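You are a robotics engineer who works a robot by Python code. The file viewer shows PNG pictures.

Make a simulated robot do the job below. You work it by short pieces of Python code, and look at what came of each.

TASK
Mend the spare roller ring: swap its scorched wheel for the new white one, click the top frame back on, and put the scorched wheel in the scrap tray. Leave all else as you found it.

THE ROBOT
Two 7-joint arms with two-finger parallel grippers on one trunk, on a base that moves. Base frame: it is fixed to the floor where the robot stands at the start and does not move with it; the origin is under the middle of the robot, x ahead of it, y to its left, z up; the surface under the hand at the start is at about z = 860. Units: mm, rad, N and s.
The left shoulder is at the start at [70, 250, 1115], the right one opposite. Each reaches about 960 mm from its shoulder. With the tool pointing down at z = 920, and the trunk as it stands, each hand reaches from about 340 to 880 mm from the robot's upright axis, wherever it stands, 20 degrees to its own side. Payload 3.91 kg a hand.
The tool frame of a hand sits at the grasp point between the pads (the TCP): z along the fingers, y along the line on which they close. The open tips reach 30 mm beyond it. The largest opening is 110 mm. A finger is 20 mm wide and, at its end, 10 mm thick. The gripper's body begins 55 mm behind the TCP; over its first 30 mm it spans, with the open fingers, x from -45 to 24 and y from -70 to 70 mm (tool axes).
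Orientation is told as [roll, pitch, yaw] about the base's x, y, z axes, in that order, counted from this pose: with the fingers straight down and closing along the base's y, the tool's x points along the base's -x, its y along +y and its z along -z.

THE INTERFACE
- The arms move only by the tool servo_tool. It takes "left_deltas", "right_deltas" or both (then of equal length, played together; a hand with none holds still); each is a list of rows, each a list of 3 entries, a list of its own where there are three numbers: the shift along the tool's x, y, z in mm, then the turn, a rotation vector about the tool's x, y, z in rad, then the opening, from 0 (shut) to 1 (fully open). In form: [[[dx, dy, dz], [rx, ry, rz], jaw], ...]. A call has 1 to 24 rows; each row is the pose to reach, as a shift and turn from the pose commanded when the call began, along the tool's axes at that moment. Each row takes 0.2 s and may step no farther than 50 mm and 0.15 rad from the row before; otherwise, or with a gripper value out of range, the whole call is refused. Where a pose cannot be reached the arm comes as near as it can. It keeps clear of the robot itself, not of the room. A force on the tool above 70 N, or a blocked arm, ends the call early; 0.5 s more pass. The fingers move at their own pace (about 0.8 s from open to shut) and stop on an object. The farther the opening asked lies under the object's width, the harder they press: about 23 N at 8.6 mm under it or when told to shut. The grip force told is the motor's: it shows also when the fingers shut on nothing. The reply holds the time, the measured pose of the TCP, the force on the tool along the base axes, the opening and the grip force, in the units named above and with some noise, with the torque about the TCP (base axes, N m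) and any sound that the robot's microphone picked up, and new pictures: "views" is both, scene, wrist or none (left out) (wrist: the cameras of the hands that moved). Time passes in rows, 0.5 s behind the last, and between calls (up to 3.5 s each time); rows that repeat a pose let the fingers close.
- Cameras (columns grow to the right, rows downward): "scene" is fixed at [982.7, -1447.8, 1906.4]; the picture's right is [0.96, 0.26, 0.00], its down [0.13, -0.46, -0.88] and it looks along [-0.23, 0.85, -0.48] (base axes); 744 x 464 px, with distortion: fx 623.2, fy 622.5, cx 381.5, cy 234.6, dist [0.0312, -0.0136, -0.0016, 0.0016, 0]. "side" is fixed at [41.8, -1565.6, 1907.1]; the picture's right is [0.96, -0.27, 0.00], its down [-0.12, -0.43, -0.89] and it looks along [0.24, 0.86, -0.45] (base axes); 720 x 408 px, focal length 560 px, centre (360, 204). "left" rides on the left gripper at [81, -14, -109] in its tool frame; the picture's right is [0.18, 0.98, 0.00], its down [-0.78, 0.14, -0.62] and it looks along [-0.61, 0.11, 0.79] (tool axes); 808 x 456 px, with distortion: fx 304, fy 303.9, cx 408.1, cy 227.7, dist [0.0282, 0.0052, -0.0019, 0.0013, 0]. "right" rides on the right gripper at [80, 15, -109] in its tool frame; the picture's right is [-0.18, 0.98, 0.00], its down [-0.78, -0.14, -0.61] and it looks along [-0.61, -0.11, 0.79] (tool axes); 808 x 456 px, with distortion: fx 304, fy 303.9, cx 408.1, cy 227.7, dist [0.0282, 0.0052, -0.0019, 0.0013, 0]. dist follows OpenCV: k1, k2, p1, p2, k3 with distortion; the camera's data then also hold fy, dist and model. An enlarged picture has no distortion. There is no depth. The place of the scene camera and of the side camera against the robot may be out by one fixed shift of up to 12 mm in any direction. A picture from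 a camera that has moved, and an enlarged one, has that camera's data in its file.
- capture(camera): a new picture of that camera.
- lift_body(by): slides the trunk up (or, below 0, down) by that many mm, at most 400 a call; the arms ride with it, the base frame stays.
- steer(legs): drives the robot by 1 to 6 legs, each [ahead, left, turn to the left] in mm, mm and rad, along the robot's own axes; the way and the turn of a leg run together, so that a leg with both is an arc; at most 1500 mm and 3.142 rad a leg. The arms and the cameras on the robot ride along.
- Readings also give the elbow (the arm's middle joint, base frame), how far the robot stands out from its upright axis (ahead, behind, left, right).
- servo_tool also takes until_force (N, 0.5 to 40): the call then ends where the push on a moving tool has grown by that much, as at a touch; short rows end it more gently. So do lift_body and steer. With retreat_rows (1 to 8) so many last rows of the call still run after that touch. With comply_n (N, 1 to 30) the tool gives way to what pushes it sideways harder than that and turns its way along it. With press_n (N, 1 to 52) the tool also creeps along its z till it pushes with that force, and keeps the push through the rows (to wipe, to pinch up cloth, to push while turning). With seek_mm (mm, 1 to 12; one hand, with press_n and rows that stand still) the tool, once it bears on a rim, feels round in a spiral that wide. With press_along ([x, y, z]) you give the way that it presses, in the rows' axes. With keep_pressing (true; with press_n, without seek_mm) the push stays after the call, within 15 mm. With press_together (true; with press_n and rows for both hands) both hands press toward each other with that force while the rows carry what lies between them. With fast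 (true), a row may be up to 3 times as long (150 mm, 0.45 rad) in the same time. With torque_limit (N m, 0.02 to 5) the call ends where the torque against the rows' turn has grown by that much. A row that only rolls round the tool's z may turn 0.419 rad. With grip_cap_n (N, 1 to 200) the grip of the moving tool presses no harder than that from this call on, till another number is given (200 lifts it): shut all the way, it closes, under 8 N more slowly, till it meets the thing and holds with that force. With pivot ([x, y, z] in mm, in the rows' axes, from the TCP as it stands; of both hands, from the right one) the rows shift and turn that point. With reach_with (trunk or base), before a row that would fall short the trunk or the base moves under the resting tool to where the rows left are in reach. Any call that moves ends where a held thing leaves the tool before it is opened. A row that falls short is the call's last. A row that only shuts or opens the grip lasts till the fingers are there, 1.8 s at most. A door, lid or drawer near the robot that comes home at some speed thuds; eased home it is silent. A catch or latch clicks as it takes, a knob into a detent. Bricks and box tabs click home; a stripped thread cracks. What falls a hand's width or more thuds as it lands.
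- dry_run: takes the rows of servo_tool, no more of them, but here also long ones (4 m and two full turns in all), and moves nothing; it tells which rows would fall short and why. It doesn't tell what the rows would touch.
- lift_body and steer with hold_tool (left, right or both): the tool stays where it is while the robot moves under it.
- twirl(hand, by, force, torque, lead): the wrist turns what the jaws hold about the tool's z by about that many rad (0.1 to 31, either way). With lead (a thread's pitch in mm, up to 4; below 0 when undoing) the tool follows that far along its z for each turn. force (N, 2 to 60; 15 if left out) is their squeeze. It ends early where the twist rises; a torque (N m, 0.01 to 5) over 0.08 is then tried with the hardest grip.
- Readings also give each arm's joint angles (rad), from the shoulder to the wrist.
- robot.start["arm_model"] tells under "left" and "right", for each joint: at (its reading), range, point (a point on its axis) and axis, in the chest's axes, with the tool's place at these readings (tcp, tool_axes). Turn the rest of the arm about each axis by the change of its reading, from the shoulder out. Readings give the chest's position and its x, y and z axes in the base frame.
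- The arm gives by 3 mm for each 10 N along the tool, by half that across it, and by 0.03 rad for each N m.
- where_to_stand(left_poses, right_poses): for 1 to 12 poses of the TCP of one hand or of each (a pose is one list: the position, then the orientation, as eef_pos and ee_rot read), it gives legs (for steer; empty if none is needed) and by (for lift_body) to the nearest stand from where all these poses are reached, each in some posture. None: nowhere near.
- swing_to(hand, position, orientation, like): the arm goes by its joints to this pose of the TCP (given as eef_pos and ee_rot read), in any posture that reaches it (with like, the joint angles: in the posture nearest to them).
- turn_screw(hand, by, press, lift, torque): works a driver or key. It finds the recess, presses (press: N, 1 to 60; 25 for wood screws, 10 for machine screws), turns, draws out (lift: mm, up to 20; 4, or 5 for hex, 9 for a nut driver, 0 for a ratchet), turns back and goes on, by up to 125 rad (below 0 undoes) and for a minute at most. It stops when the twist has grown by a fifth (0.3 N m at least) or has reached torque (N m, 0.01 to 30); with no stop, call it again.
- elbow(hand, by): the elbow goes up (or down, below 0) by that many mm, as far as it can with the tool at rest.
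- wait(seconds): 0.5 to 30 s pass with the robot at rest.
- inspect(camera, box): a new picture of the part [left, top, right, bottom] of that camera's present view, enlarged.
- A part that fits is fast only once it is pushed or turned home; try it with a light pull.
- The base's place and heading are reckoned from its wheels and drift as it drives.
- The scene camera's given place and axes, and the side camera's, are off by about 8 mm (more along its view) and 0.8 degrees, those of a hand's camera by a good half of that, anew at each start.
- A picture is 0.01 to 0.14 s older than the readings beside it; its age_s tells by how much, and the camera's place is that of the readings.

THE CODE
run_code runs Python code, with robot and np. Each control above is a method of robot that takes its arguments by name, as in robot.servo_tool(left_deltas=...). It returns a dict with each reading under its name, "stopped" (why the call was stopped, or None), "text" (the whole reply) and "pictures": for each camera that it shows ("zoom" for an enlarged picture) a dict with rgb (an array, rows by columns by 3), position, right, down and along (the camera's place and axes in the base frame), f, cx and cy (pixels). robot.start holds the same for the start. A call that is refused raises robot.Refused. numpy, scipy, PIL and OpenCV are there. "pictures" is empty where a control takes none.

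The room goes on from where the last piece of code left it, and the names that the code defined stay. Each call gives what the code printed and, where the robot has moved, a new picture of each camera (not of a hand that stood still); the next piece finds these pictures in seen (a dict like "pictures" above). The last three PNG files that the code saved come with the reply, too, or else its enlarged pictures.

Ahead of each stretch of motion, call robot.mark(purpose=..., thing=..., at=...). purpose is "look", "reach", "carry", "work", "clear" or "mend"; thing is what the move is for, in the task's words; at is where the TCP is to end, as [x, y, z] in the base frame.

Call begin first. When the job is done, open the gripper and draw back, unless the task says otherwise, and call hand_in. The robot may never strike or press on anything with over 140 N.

Request:
begin()

```text
The code runs in /workdir/runs/start0.
clock: 0.0
left_eef_pos: [171.2, 551.5, 1066.9]
left_ee_rot: [-0.001, 0.002, 0.001]
left_ft_force: [0.0, -0.1, 0.2]
left_ft_torque: [-0.01, 0.0, 0.01]
left_width: 110.0
left_gripper_force: 0.1
left_joint angles: [1.976, 0.063, 1.258, 2.314, 1.087, 1.497, 0.717]
left_elbow: [432.7, 294.0, 1277.7]
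right_eef_pos: [533.8, 23.9, 1052.9]
right_ee_rot: [0.001, 0.001, -0.001]
right_ft_force: [0.5, 1.2, 0.6]
right_ft_torque: [-0.02, 0.0, 0.0]
right_width: 110.0
right_gripper_force: 0.1
right_joint angles: [1.768, 0.269, -1.473, 1.665, -1.37, 1.698, -1.723]
right_elbow: [454.3, -337.0, 1192.3]
trunk travel left (down, up): [-550.0, 390.0]
robot x, y, heading: [-1.1, -2.9, 0.001]
stands out: [577.0, 290.0, 622.0, 400.0]
chest position: [3.3, -0.3, 1114.3]
chest axes: [[1.0, 0.0, -0.0037], [0.0, 1.0, -0.001], [0.0037, 0.001, 1.0]]
at 0 s; pictures: scene, right, left, side
```

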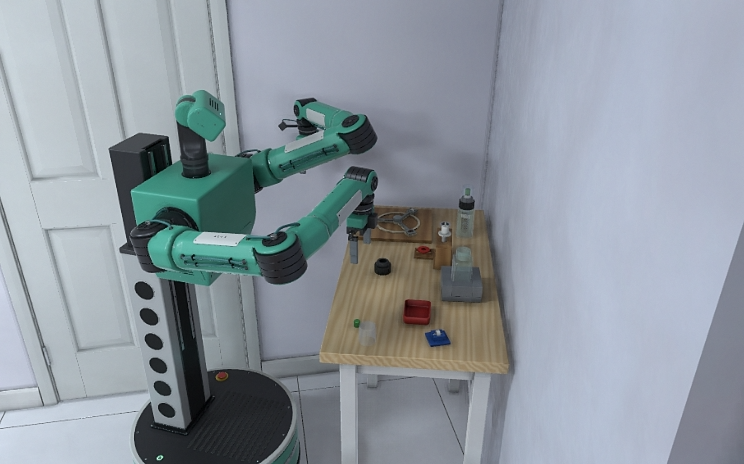

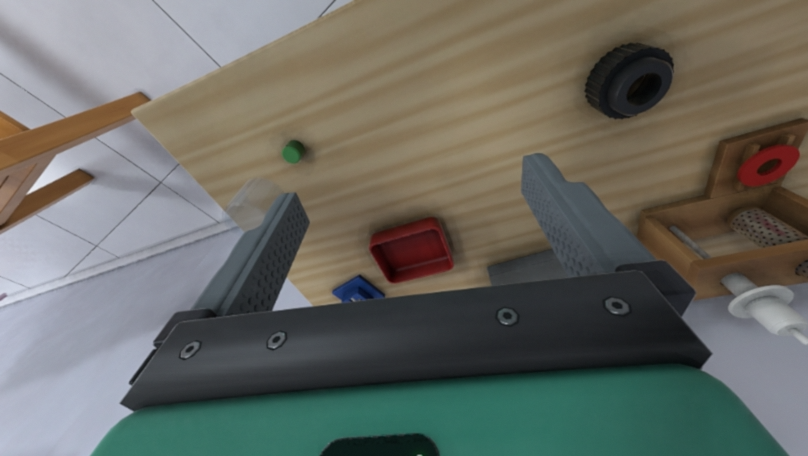

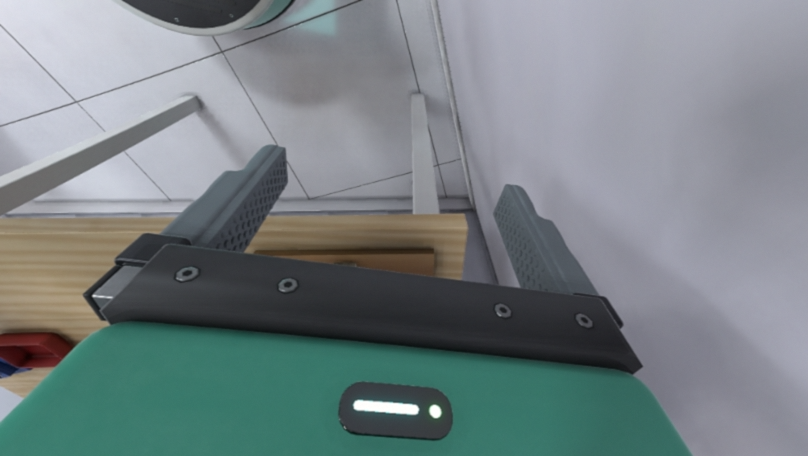

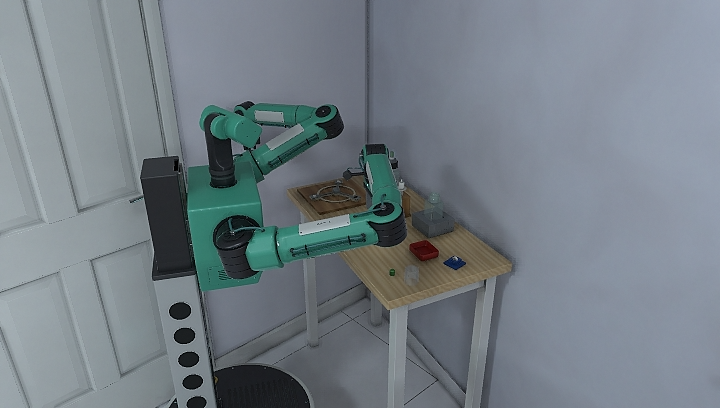

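```python
from PIL import Image
import cv2
def save(p,name,scale=1):
    im=Image.fromarray(np.asarray(p['rgb']).astype(np.uint8))
    if scale!=1: im=im.resize((int(im.width*scale),int(im.height*scale)),Image.LANCZOS)
    im.save(name)
z1=robot.inspect(camera='scene',box=[350,190,450,260]); save(z1['pictures']['zoom'],'a.png')
z2=robot.inspect(camera='scene',box=[340,180,510,370]); save(z2['pictures']['zoom'],'b.png')
z3=robot.inspect(camera='side',box=[290,165,380,225]); save(z3['pictures']['zoom'],'c.png')
print({k:(v if k!='rgb' else v.shape) for k,v in z1['pictures']['zoom'].items()})
print(robot.start.keys()); print(robot.start['arm_model'])
```

```text
{'position': array([  982.7, -1447.8,  1906.4]), 'right': array([0.9647, 0.2632, 0.    ]), 'down': array([ 0.1262, -0.4624, -0.8777]), 'along': array([-0.231 ,  0.8467, -0.4793]), 'f': 4104.6, 'cx': 250.3, 'cy': 293.9, 'age_s': 0.076, 'rgb': (462, 744, 3)}
dict_keys(['stopped', 'text', 'clock', 'left_eef_pos', 'left_ee_rot', 'left_ft_force', 'left_ft_torque', 'left_width', 'left_gripper_force', 'left_joint angles', 'left_elbow', 'right_eef_pos', 'right_ee_rot', 'right_ft_force', 'right_ft_torque', 'right_width', 'right_gripper_force', 'right_joint angles', 'right_elbow', 'trunk travel left (down, up)', 'robot x, y, heading', 'stands out', 'chest position', 'chest axes', 'pictures', 'arm_model'])
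{'left': {'at': [1.97554, 0.06336, 1.25803, 2.31413, 1.08786, 1.49749, 0.71803], 'range': [[-1.15192, 2.96706], [-0.40143, 2.56563], [-2.56563, 2.56563], [0.03491, 2.51327], [-2.86234, 2.86234], [-2.00713, 2.00713], [-3.00197, 3.00197]], 'point': [[65.9, 173.3, 0.7], [65.9, 248.9, 0.8], [175.8, 256.5, 48.4], [428.7, 293.1, 164.6], [350.9, 384.6, 164.8], [162.0, 549.7, 145.3], [162.4, 549.8, 90.3]], 'axis': [[0.0, -1.0, -0.001], [-0.3972, -0.0009, 0.9177], [-0.9159, -0.063, -0.3965], [-0.36, -0.308, 0.8806], [0.7506, -0.6563, 0.0773], [-0.6579, -0.7531, -0.0051], [-0.0064, -0.0011, 1.0]], 'slides': [False, False, False, False, False, False, False], 'tcp': [163.3, 549.9, -44.7], 'tool_axes': [[-1.0, 0.0001, -0.0064], [0.0001, 1.0, 0.0011], [0.0064, 0.0011, -1.0]]}, 'right': {'at': [1.76732, 0.26808, -1.47271, 1.66435, -1.36939, 1.6989, -1.72212], 'range': [[-1.15192, 2.96706], [-0.40143, 2.56563], [-2.56563, 2.56563], [0.03491, 2.51327], [-2.86234, 2.86234], [-2.00713, 2.00713], [-3.00197, 3.00197]], 'point': [[65.9, -175.5, 0.4], [65.9, -251.1, 0.3], [179.3, -282.9, 23.3], [448.6, -337.9, 79.9], [485.6, -225.3, 99.5], [523.2, 21.3, 132.4], [523.6, 21.4, 77.4]], 'axis': [[0.0, -1.0, -0.001], [0.1989, 0.0009, -0.98], [0.945, -0.265, 0.1915], [-0.2233, -0.0954, 0.9701], [0.1496, 0.9801, 0.1308], [-0.9884, 0.1517, -0.0064], [0.0068, 0.002, -1.0]], 'slides': [False, False, False, False, False, False, False], 'tcp': [524.5, 21.6, -57.6], 'tool_axes': [[-1.0, 0.001, -0.0068], [0.001, 1.0, 0.002], [0.0068, 0.002, -1.0]]}}
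at 0 s; pictures: a.png, b.png, c.png
```

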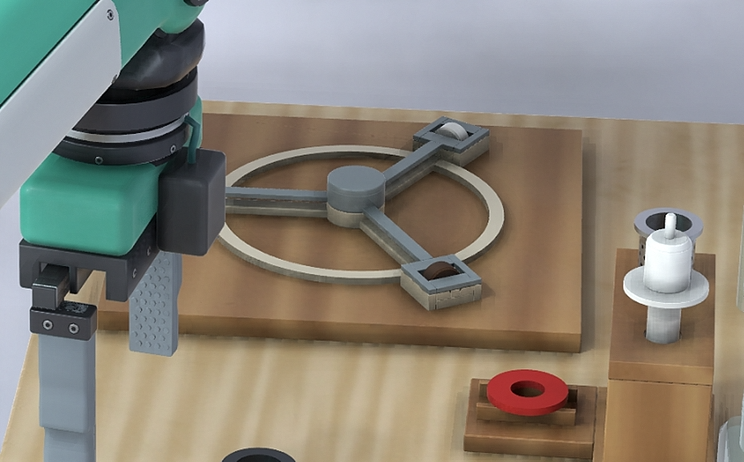

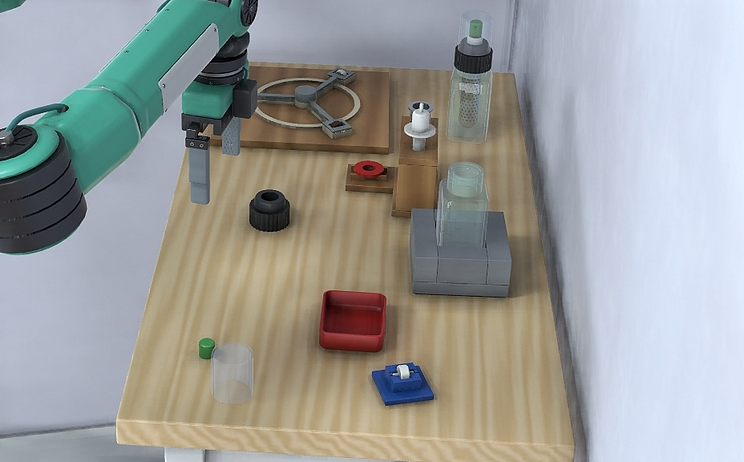

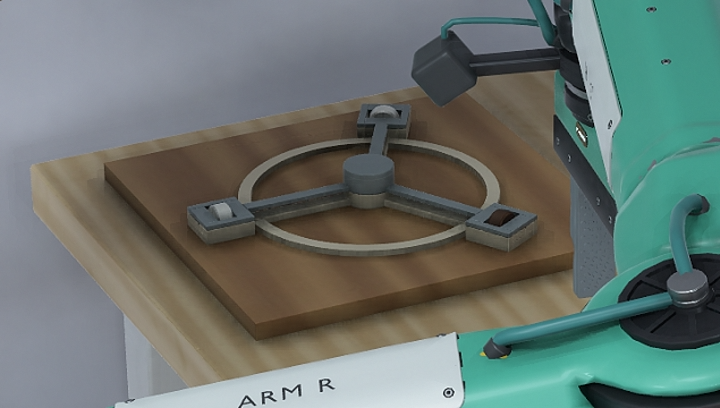

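```python
Z={}
def zoom(cam,box,name,scale=1):
    p=robot.inspect(camera=cam,box=box)['pictures']['zoom']; Z[name]=p; save(p,name+'.png',scale); return p
zoom('scene',[384,203,426,239],'s1',1.5)
zoom('side',[308,173,362,207],'d1',1.5)
zoom('scene',[418,324,458,352],'s2',1.5)
```

```text
at 0 s; pictures: s1.png, d1.png, s2.png
```

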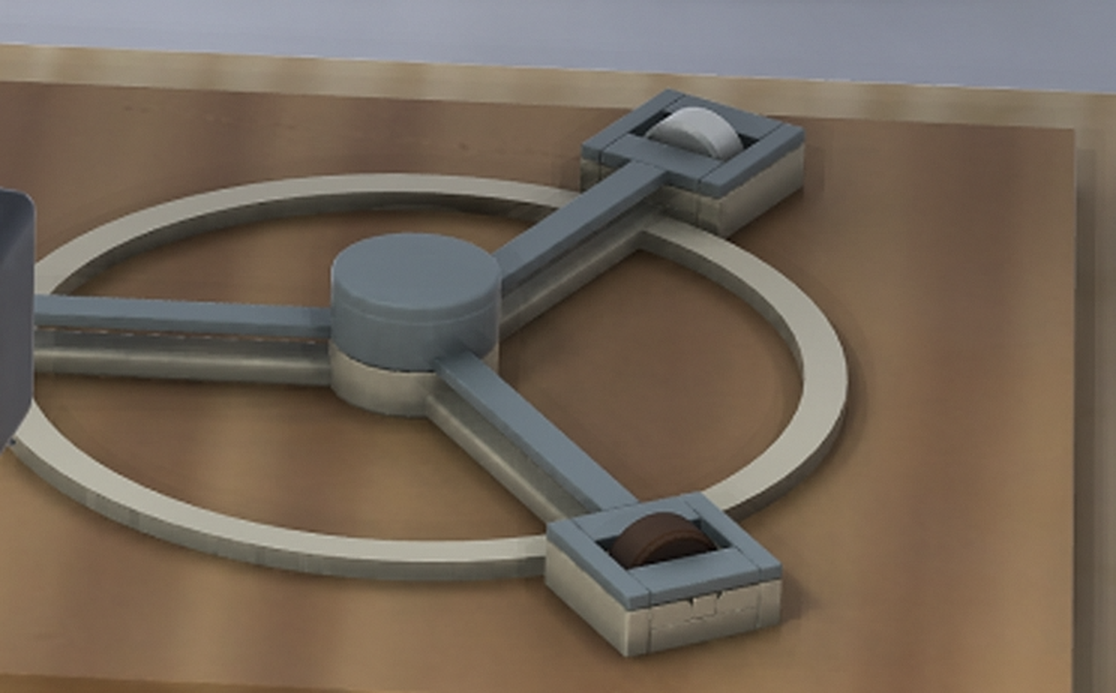

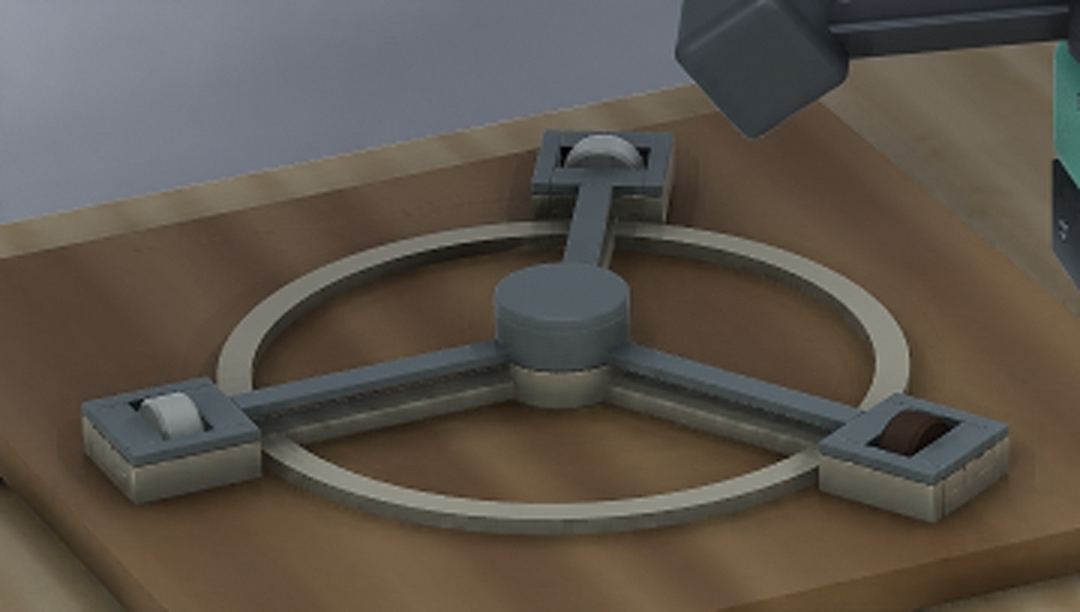

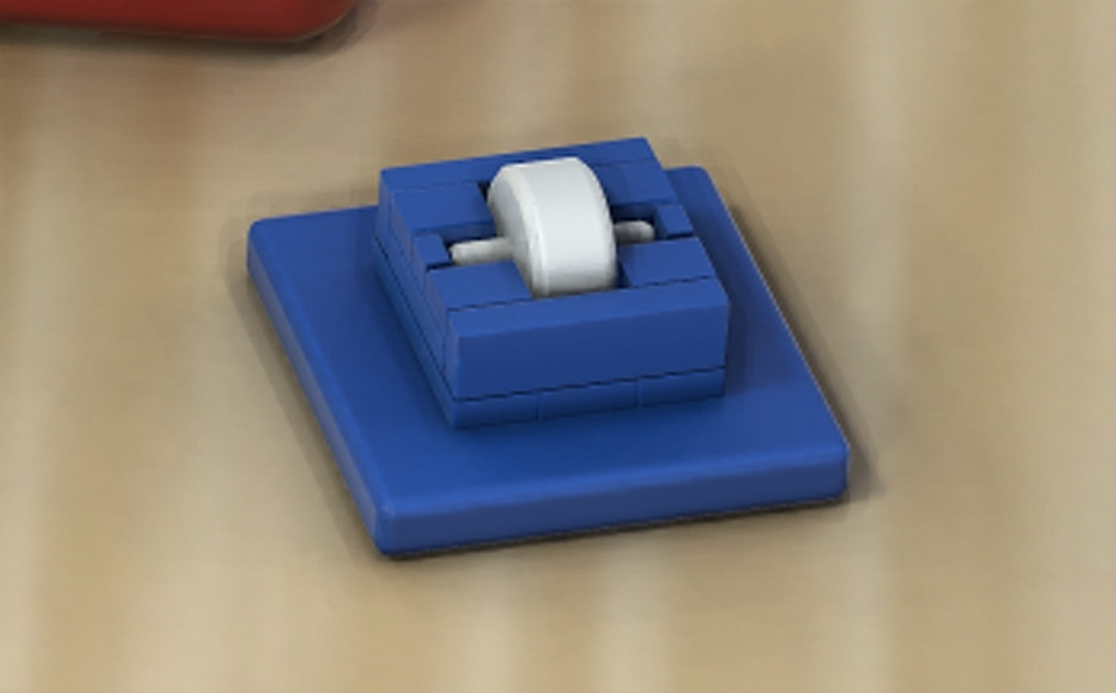

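```python
from scipy.spatial.transform import Rotation as Rot
np.set_printoptions(precision=2,suppress=True,linewidth=150)
def ray(p,u,v,s=1):
    u=(u+0.5)/s-0.5; v=(v+0.5)/s-0.5
    x=(u-p['cx'])/p['f']; y=(v-p['cy'])/p.get('fy',p['f'])
    if p.get('dist') is not None:
        K=np.eye(3); pt=cv2.undistortPoints(np.array([[[x,y]]],float),K,np.array(p['dist'],float))[0,0]; x,y=pt
    d=np.array(p['along'])+x*np.array(p['right'])+y*np.array(p['down'])
    return np.array(p['position'],float),d/np.linalg.norm(d)
def tri(*rs):
    A=np.zeros((3,3));b=np.zeros(3)
    for o,d in rs:
        M=np.eye(3)-np.outer(d,d);A+=M;b+=M@o
    X=np.linalg.solve(A,b)
    return X,[float(np.linalg.norm(np.cross(X-o,d))) for o,d in rs]
def onz(r,z):
    o,d=r; return o+d*(z-o[2])/d[2]
def proj(p,X,s=1):
    X=np.atleast_2d(X)-np.array(p['position'])
    c=np.stack([X@np.array(p['right']),X@np.array(p['down']),X@np.array(p['along'])],1)
    x=c[:,0]/c[:,2];y=c[:,1]/c[:,2]
    if p.get('dist') is not None:
        k1,k2,p1,p2,k3=p['dist'];r2=x*x+y*y;g=1+k1*r2+k2*r2**2+k3*r2**3
        x,y=x*g+2*p1*x*y+p2*(r2+2*x*x),y*g+p1*(r2+2*y*y)+2*p2*x*y
    return (np.stack([x*p['f']+p['cx'],y*p.get('fy',p['f'])+p['cy']],1)+0.5)*s-0.5
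S,D=Z['s1'],Z['d1']
pairs={'hubtop':((416,271),(562,290)),
'scorch_a(outer,-y..)':((628,597),(934,471)),
'scorch_b':((780,565),(1008,425)),
'scorch_c':((700,492),(899,394)),
'scorch_d':((547,520),(820,437)),
'scorch_a_bot':((628,656),(934,522)),
'far_1':((668,90),(545,131)),
'far_2':((803,125),(674,133)),
'far_3':((719,186),(665,187)),
'far_4':((582,148),(532,183)),
}
for k,(a,b) in pairs.items():
    print(k,*tri(ray(S,*a,1.5),ray(D,*b,1.5)))
zoom('side',[440,250,472,274],'d2',1.5)
zoom('side',[402,235,446,266],'d3',1)
zoom('scene',[395,294,440,329],'s3',1)
print(robot.start['pictures']['right'].keys())
```

```text
hubtop [514.35 489.09 905.78] [13.886794036134077, 13.886794036133887]
scorch_a(outer,-y..) [577.34 393.09 896.26] [13.915584838730574, 13.915584838730775]
scorch_b [600.47 414.09 895.01] [13.850680180913592, 13.85068018091327]
scorch_c [580.72 436.27 895.37] [13.590897671159123, 13.590897671159155]
scorch_d [556.91 416.45 896.67] [13.73900211161768, 13.739002111617856]
scorch_a_bot [577.44 393.83 883.47] [13.570413463089684, 13.570413463089624]
far_1 [536.84 601.78 893.67] [14.694319863304374, 14.69431986330452]
far_2 [566.08 590.41 894.93] [14.330597613976396, 14.330597613976451]
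far_3 [556.34 560.06 895.16] [14.309047233268496, 14.309047233268485]
far_4 [526.69 572.16 894.05] [14.748202640458514, 14.74820264045842]
dict_keys(['position', 'right', 'down', 'along', 'f', 'cx', 'cy', 'fy', 'dist', 'model', 'age_s', 'rgb'])
at 0 s; pictures: d2.png, d3.png, s3.png
```

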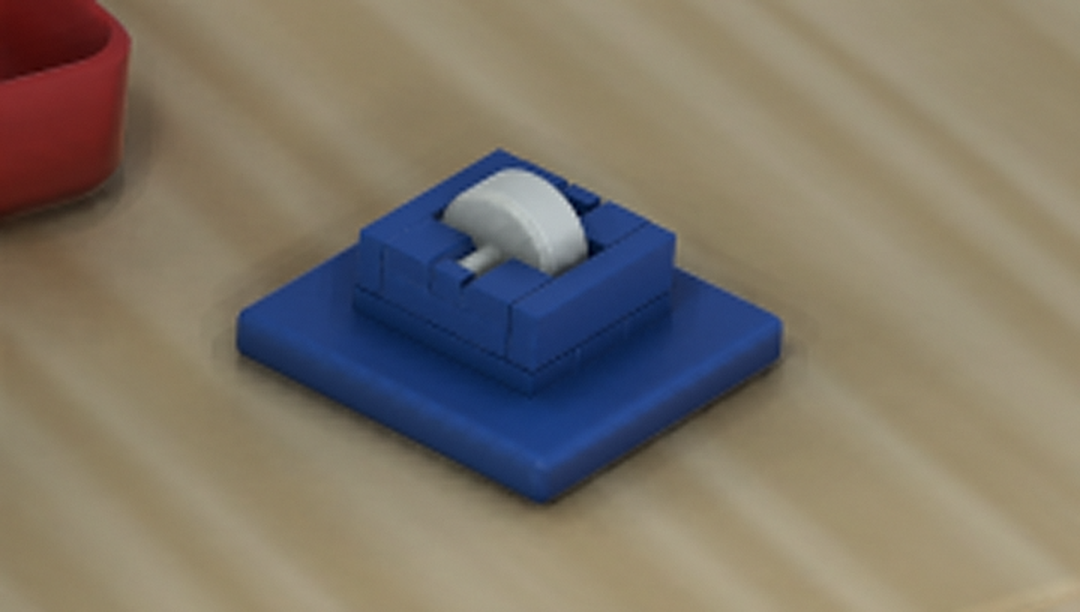

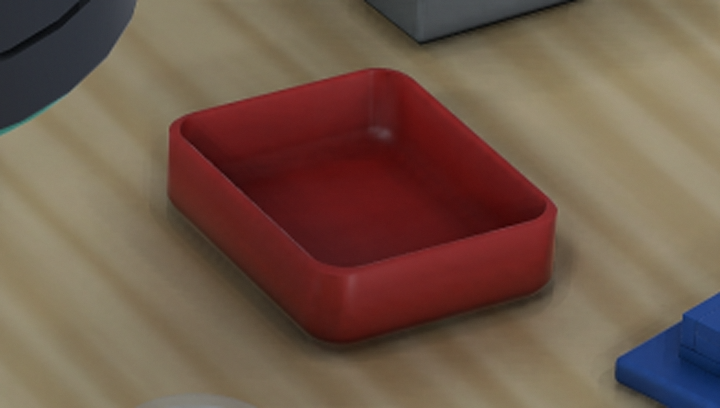

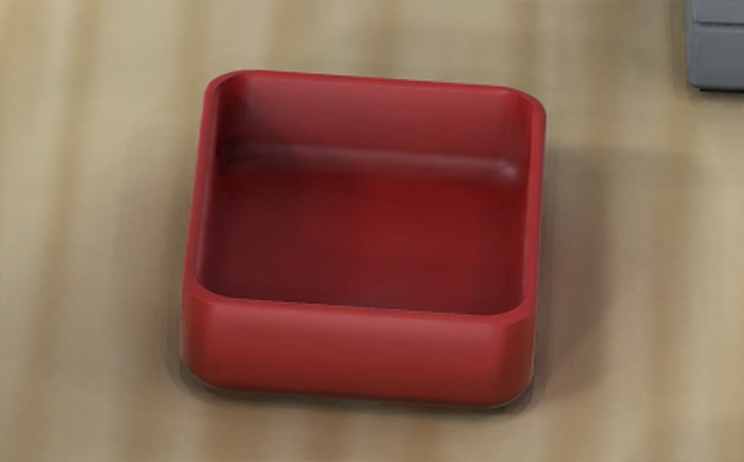

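```python
zoom('scene',[335,222,385,268],'s4',1.5)
zoom('scene',[312,310,392,370],'s5',1.5)
zoom('side',[375,258,435,312],'d5',1.5)
```

```text
at 0 s; pictures: s4.png, s5.png, d5.png
```

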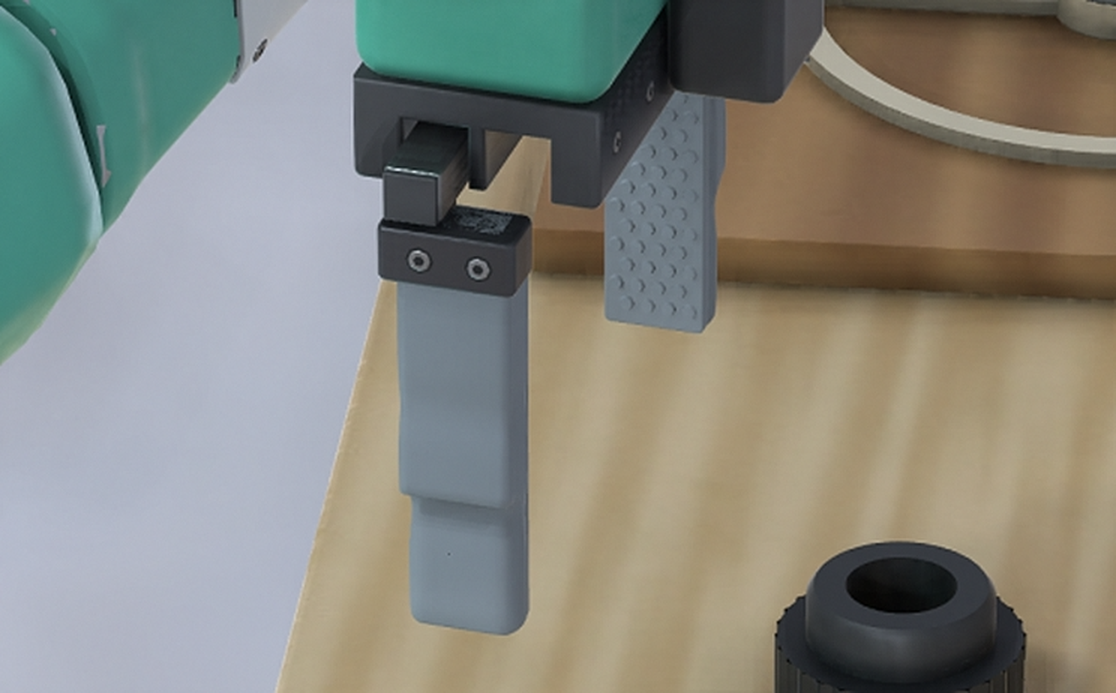

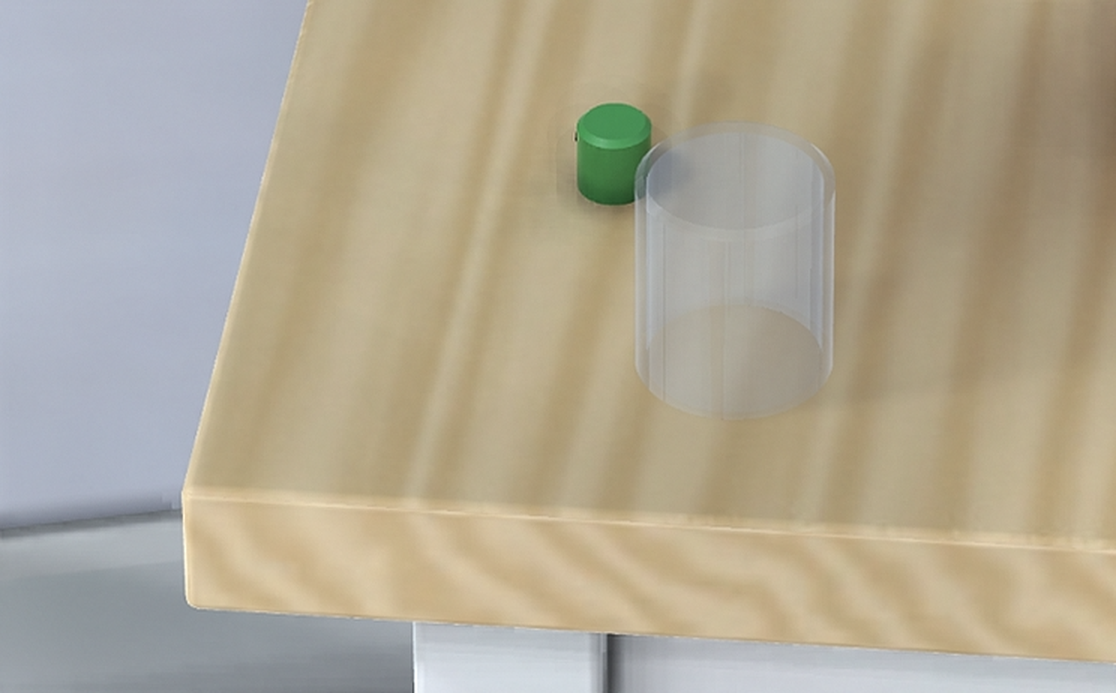

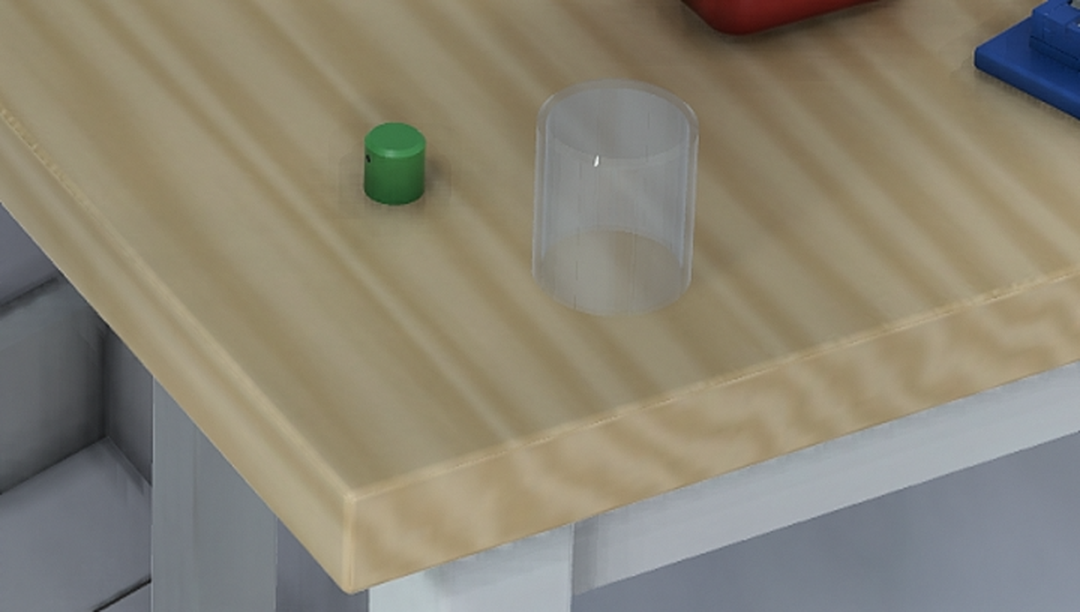

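```python
zoom('right',[110,70,340,240],'r1',1.3)
zoom('right',[310,200,480,320],'r2',1.3)
zoom('left',[240,170,500,310],'l1',1.3)
```

```text
at 0 s; pictures: r1.png, r2.png, l1.png
```

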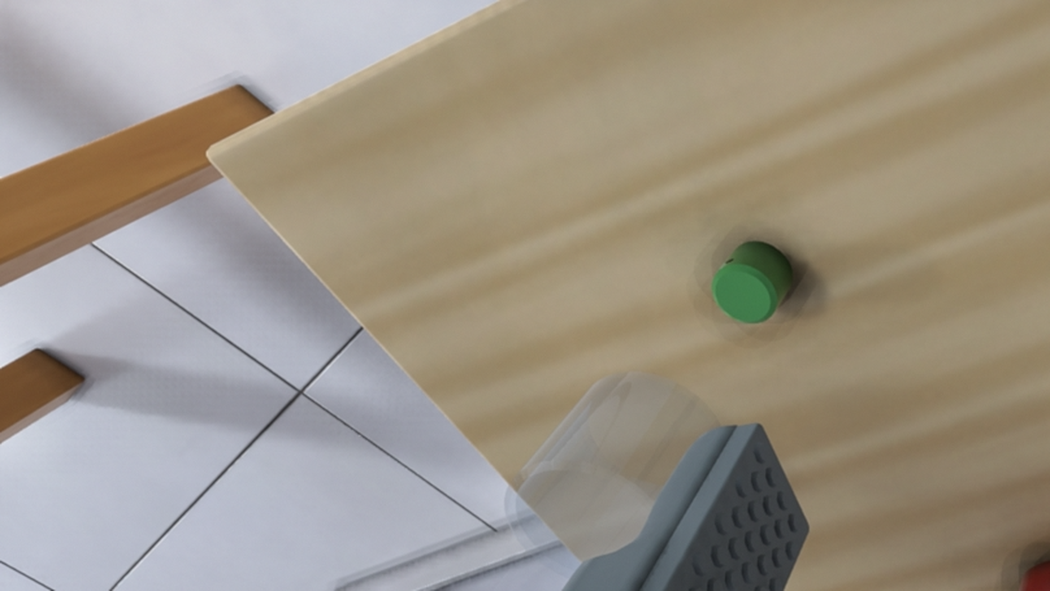

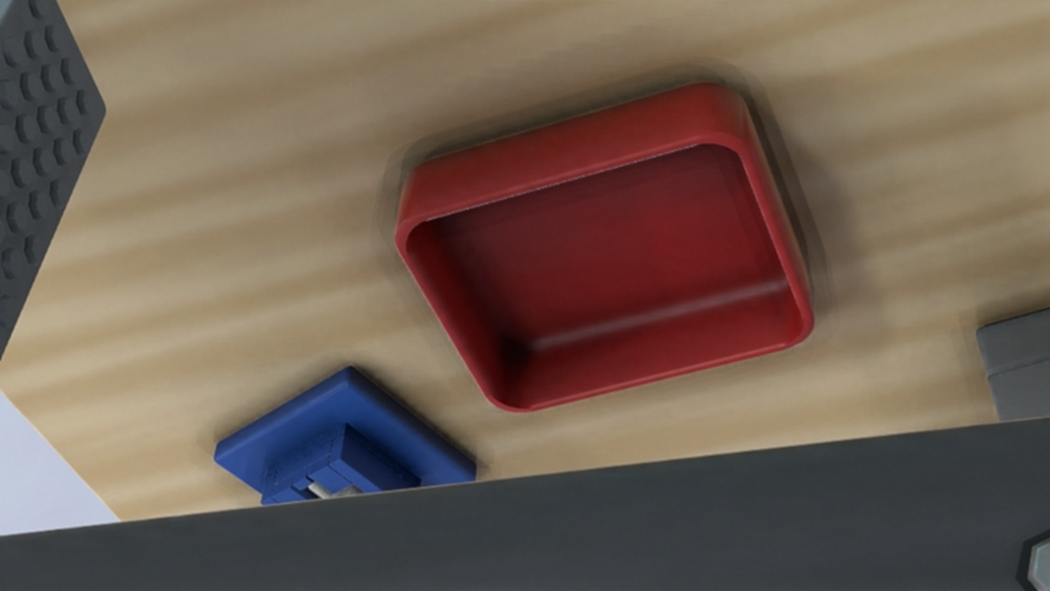

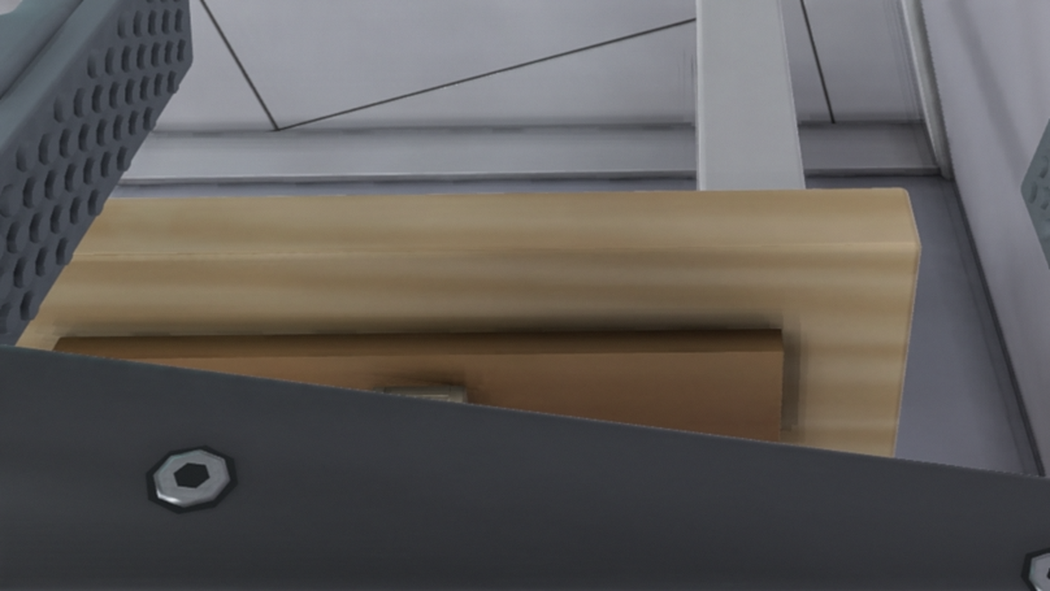

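```python
zoom('side',[284,170,374,225],'d6',1.5)
zoom('scene',[344,198,444,260],'s6',1.5)
zoom('side',[440,215,520,280],'d7',1.5)
```

```text
at 0 s; pictures: d6.png, s6.png, d7.png
```

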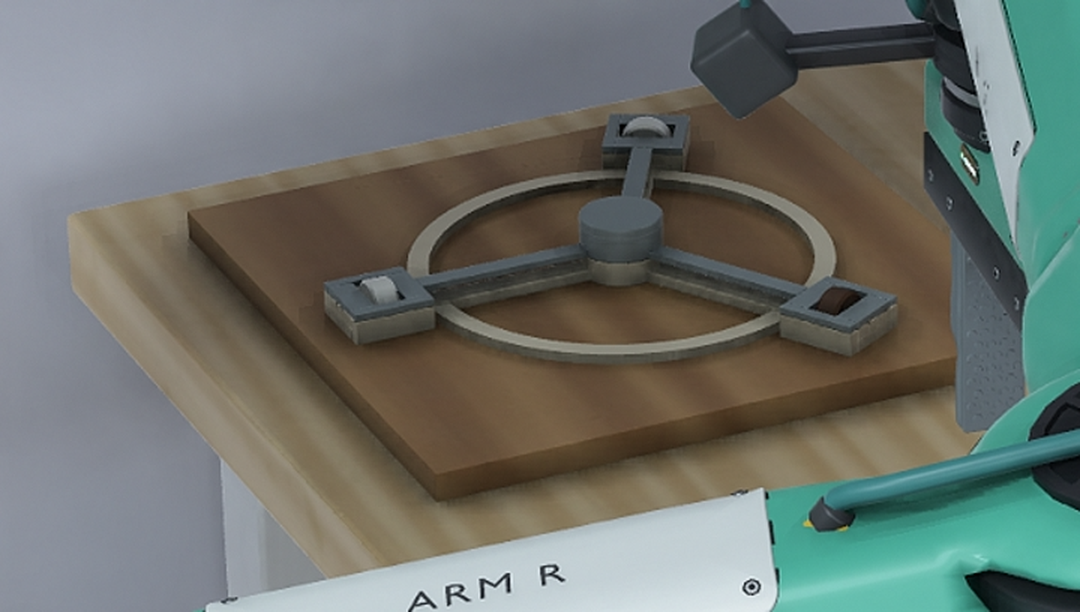

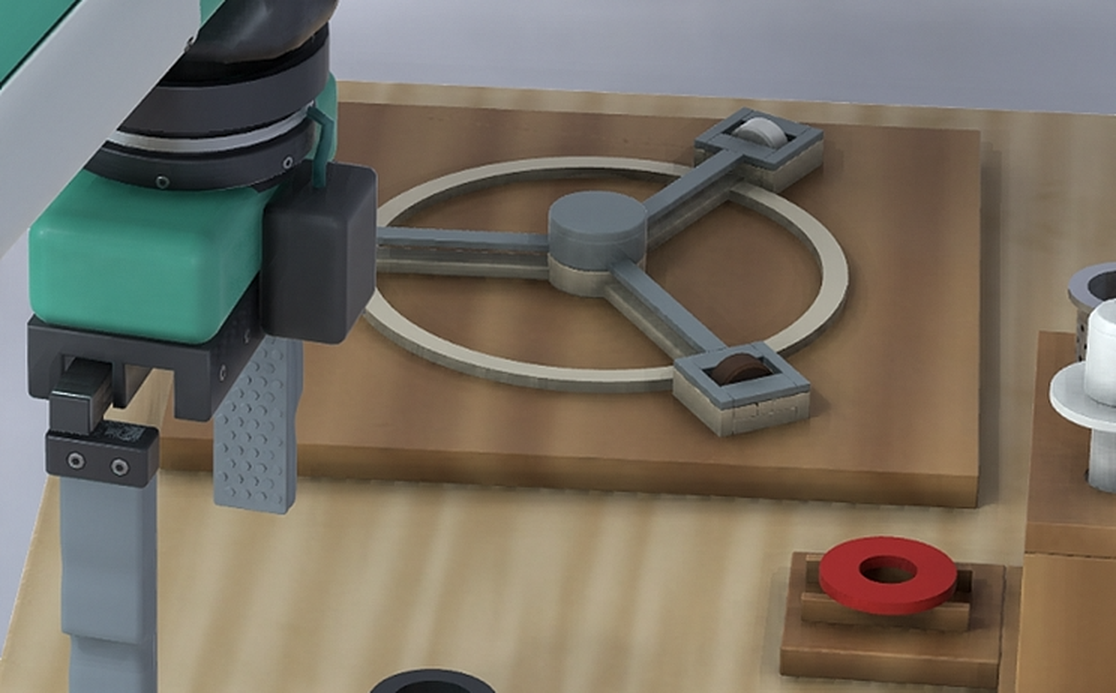

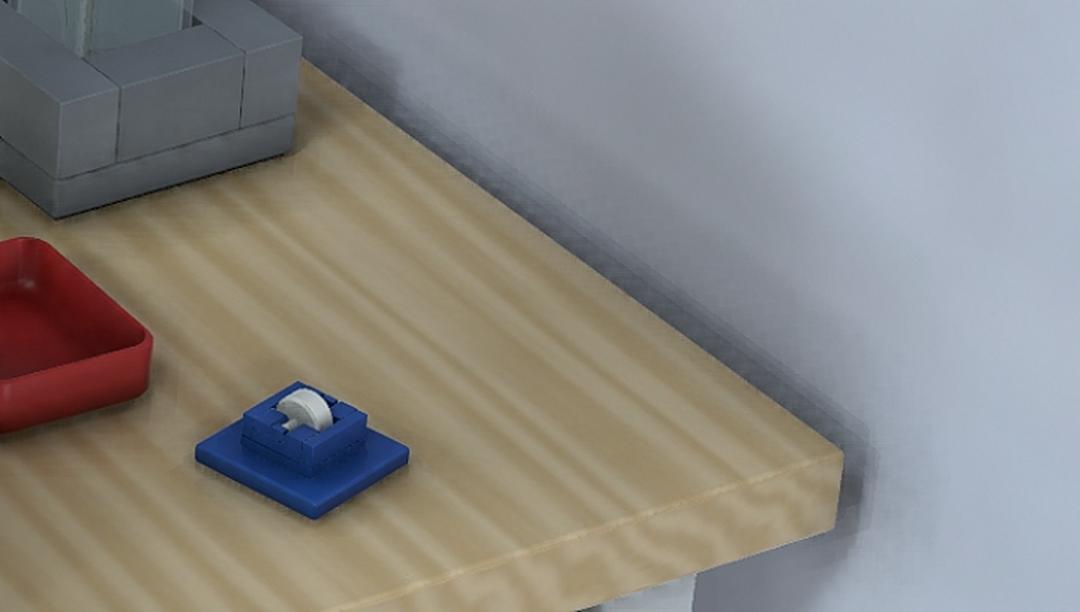

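```python
zoom('scene',[430,240,520,380],'s7',1.5)
zoom('right',[250,130,610,300],'r3',1.4)
zoom('left',[220,120,580,290],'l3',1.4)
```

```text
at 0 s; pictures: s7.png, r3.png, l3.png
```

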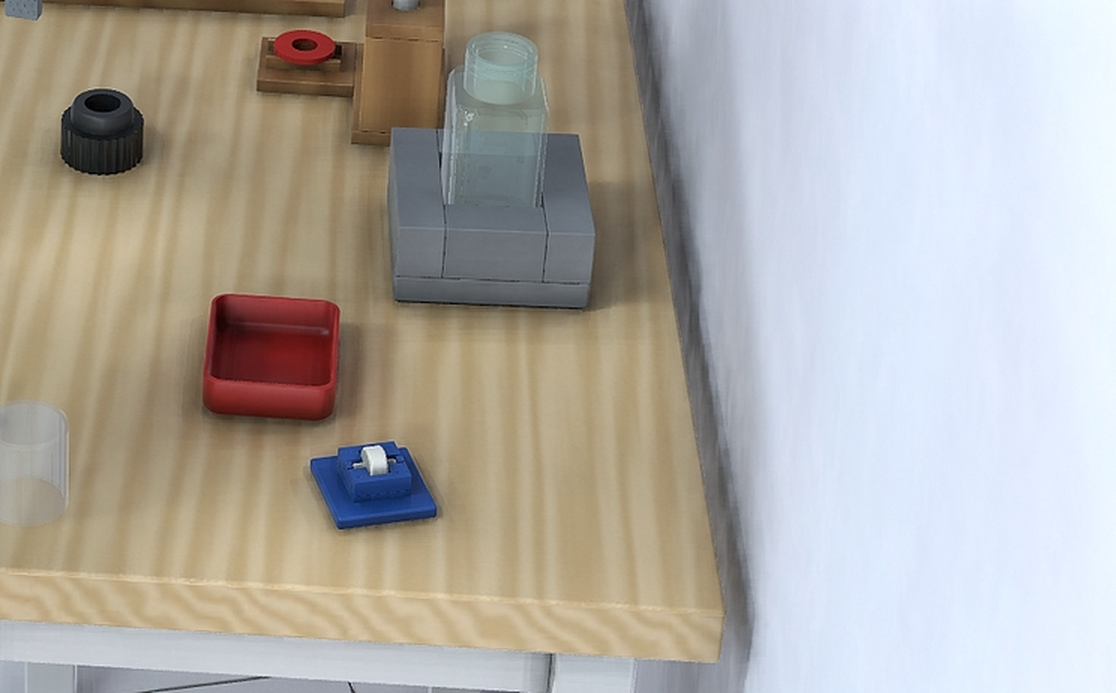

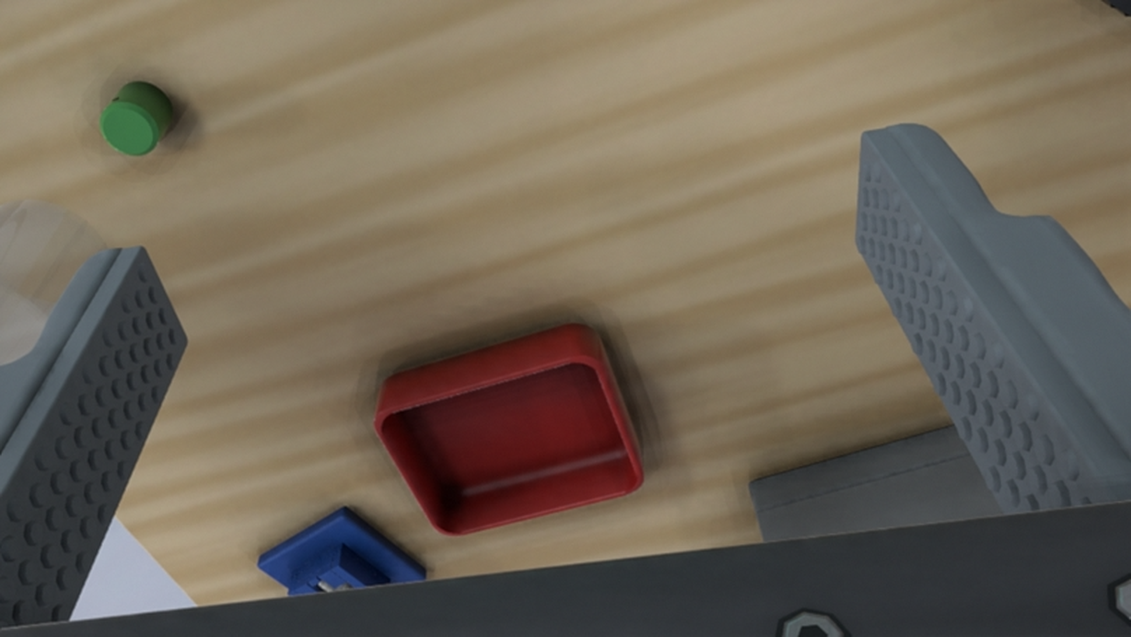

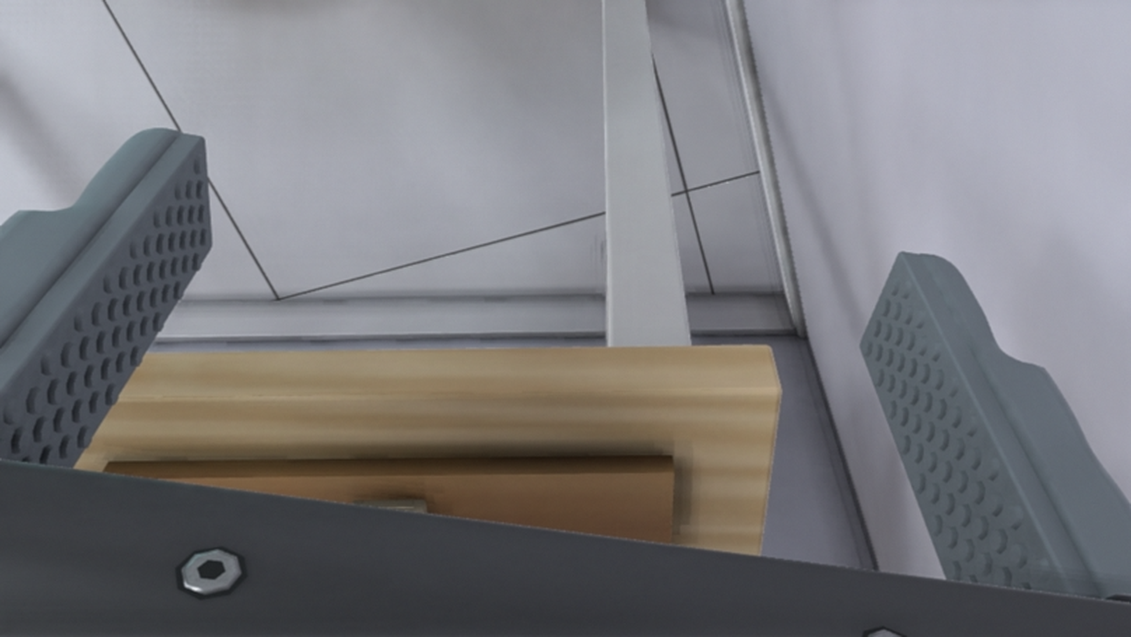

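```python
from scipy.optimize import least_squares
R0=np.diag([-1.,1,-1])
def Rtool(rpy): return Rot.from_euler('xyz',rpy).as_matrix()@R0
def pose(rd,h): return np.array(rd[h+'_eef_pos'],float),Rtool(rd[h+'_ee_rot'])
def corr(p,c):
    # c: 3 shift (camera axes, mm), 3 rot (camera axes)
    A=np.stack([p['right'],p['down'],p['along']],1).astype(float)
    U,_,Vt=np.linalg.svd(A);A=U@Vt
    q=dict(p); q['position']=np.array(p['position'],float)+A@c[:3]
    A2=A@Rot.from_rotvec(c[3:]).as_matrix()
    q['right'],q['down'],q['along']=A2.T
    return q
for k in ['r1','r3','l3','s4']:
    print(k,{a:b for a,b in Z[k].items() if a!='rgb'})
print({a:b for a,b in robot.start['pictures']['right'].items() if a!='rgb'})
SC={'s':1.5,'d':1.5}
sc={'s1':1.5,'d1':1.5,'s2':1.5,'d2':1.5,'s4':1.5,'s5':1.5,'d5':1.5,'r1':1.3,'r2':1.3,'l1':1.3,'d6':1.5,'s6':1.5,'d7':1.5,'s7':1.5,'r3':1.4,'l3':1.4,'d3':1,'s3':1}
camof={'s':'scene','d':'side','r':'right','l':'left'}
obs={k:[('s1',)+a,('d1',)+b] for k,(a,b) in pairs.items()}
obs.update({
'T_near':[('s5',183,488),('d5',348,496),('r1',207,155)],
'T_nearR':[('s7',724,611),('d7',843,452)],
'T_far':[('d6',67,215),('l1',921,246)],
'green':[('s5',614,122),('d5',395,137),('r1',743,293)],
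'B_far':[('d6',188,212),('l1',783,350)],
'T_Bfar':[('d6',189,238),('l1',782,329)],
'T_Bnear':[('d6',437,501),('l1',58,337)],
'T_greyc':[('s7',395,301),('d7',56,218),('r2',978,328)],
'blue1':[('s2',249,222),('d2',238,313),('r2',349,375)],
'blue2':[('s2',381,520),('d2',542,470),('r2',215,459)],
'blue3':[('s2',848,455),('d2',783,322)],
'bt1':[('s2',382,170),('d2',360,231),('r2',329,462)],
'bt2':[('s2',458,336),('d2',536,320)],
'bt3':[('s2',728,303),('d2',676,234)],
'bt4':[('s2',646,138),('d2',500,149)],
})
pr,Rr=pose(robot.start,'right'); pl,Rl=pose(robot.start,'left')
known=[('s4',606,320,pr+Rr@[10,55,30]),('s4',702,333,pr+Rr@[-10,55,30]),
('r3',862,132,pr+Rr@[10,55,30]),('r3',856,246,pr+Rr@[-10,55,30]),('r3',144,246,pr+Rr@[10,-55,30]),('r3',187,341,pr+Rr@[-10,-55,30]),
('l3',205,137,pl+Rl@[10,-55,30]),('l3',212,246,pl+Rl@[-10,-55,30]),('l3',900,252,pl+Rl@[10,55,30]),('l3',860,346,pl+Rl@[-10,55,30]),
('d6',958,431,pr+Rr@[10,55,30]),
]
for k in known: print(k[:3],proj(Z[k[0]],k[3],sc[k[0]]))
print(proj(Z['d6'],[pr+Rr@[-10,55,30]],1.5))
```

```text
r1 {'position': array([ 452. ,   37.4, 1163.8]), 'right': array([0.18, 0.98, 0.  ]), 'down': array([ 0.78, -0.14,  0.61]), 'along': array([ 0.6 , -0.11, -0.79]), 'f': 821.9, 'cx': 887.7, 'cy': 421.4, 'age_s': 0.028}
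r3 {'position': array([ 452. ,   37.4, 1163.8]), 'right': array([0.18, 0.98, 0.  ]), 'down': array([ 0.78, -0.14,  0.61]), 'along': array([ 0.6 , -0.11, -0.79]), 'f': 690.2, 'cx': 356.7, 'cy': 255.9, 'age_s': 0.028}
l3 {'position': array([  91.7,  537.6, 1176.8]), 'right': array([-0.18,  0.98, -0.  ]), 'down': array([0.78, 0.14, 0.61]), 'along': array([ 0.6 ,  0.11, -0.79]), 'f': 689.7, 'cx': 422.6, 'cy': 278.5, 'age_s': 0.025}
s4 {'position': array([  982.7, -1447.8,  1906.4]), 'right': array([0.96, 0.26, 0.  ]), 'down': array([ 0.13, -0.46, -0.88]), 'along': array([-0.23,  0.85, -0.48]), 'f': 6251.8, 'cx': 587.6, 'cy': 126.4, 'age_s': 0.076}
{'position': array([ 452. ,   37.4, 1163.8]), 'right': array([0.18, 0.98, 0.  ]), 'down': array([ 0.78, -0.14,  0.61]), 'along': array([ 0.6 , -0.11, -0.79]), 'f': 304.0, 'cx': 408.1, 'cy': 227.7, 'fy': 303.9, 'dist': array([ 0.03,  0.01, -0.  ,  0.  ,  0.  ]), 'model': 'radial', 'age_s': 0.028}
('s4', 606, 320) [[671.47 249.12]]
('s4', 702, 333) [[770.46 262.43]]
('r3', 862, 132) [[845.87 122.09]]
('r3', 856, 246) [[841.39 232.24]]
('r3', 144, 246) [[174.87 232.41]]
('r3', 187, 341) [[217.32 327.2 ]]
('l3', 205, 137) [[248.07 144.91]]
('l3', 212, 246) [[252.9  257.08]]
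('l3', 900, 252) [[927.81 255.18]]
('l3', 860, 346) [[884.39 351.83]]
('d6', 958, 431) [[959.99 451.96]]
[[1021.99  444.11]]
at 0 s; pictures: none, as the robot has not moved
```

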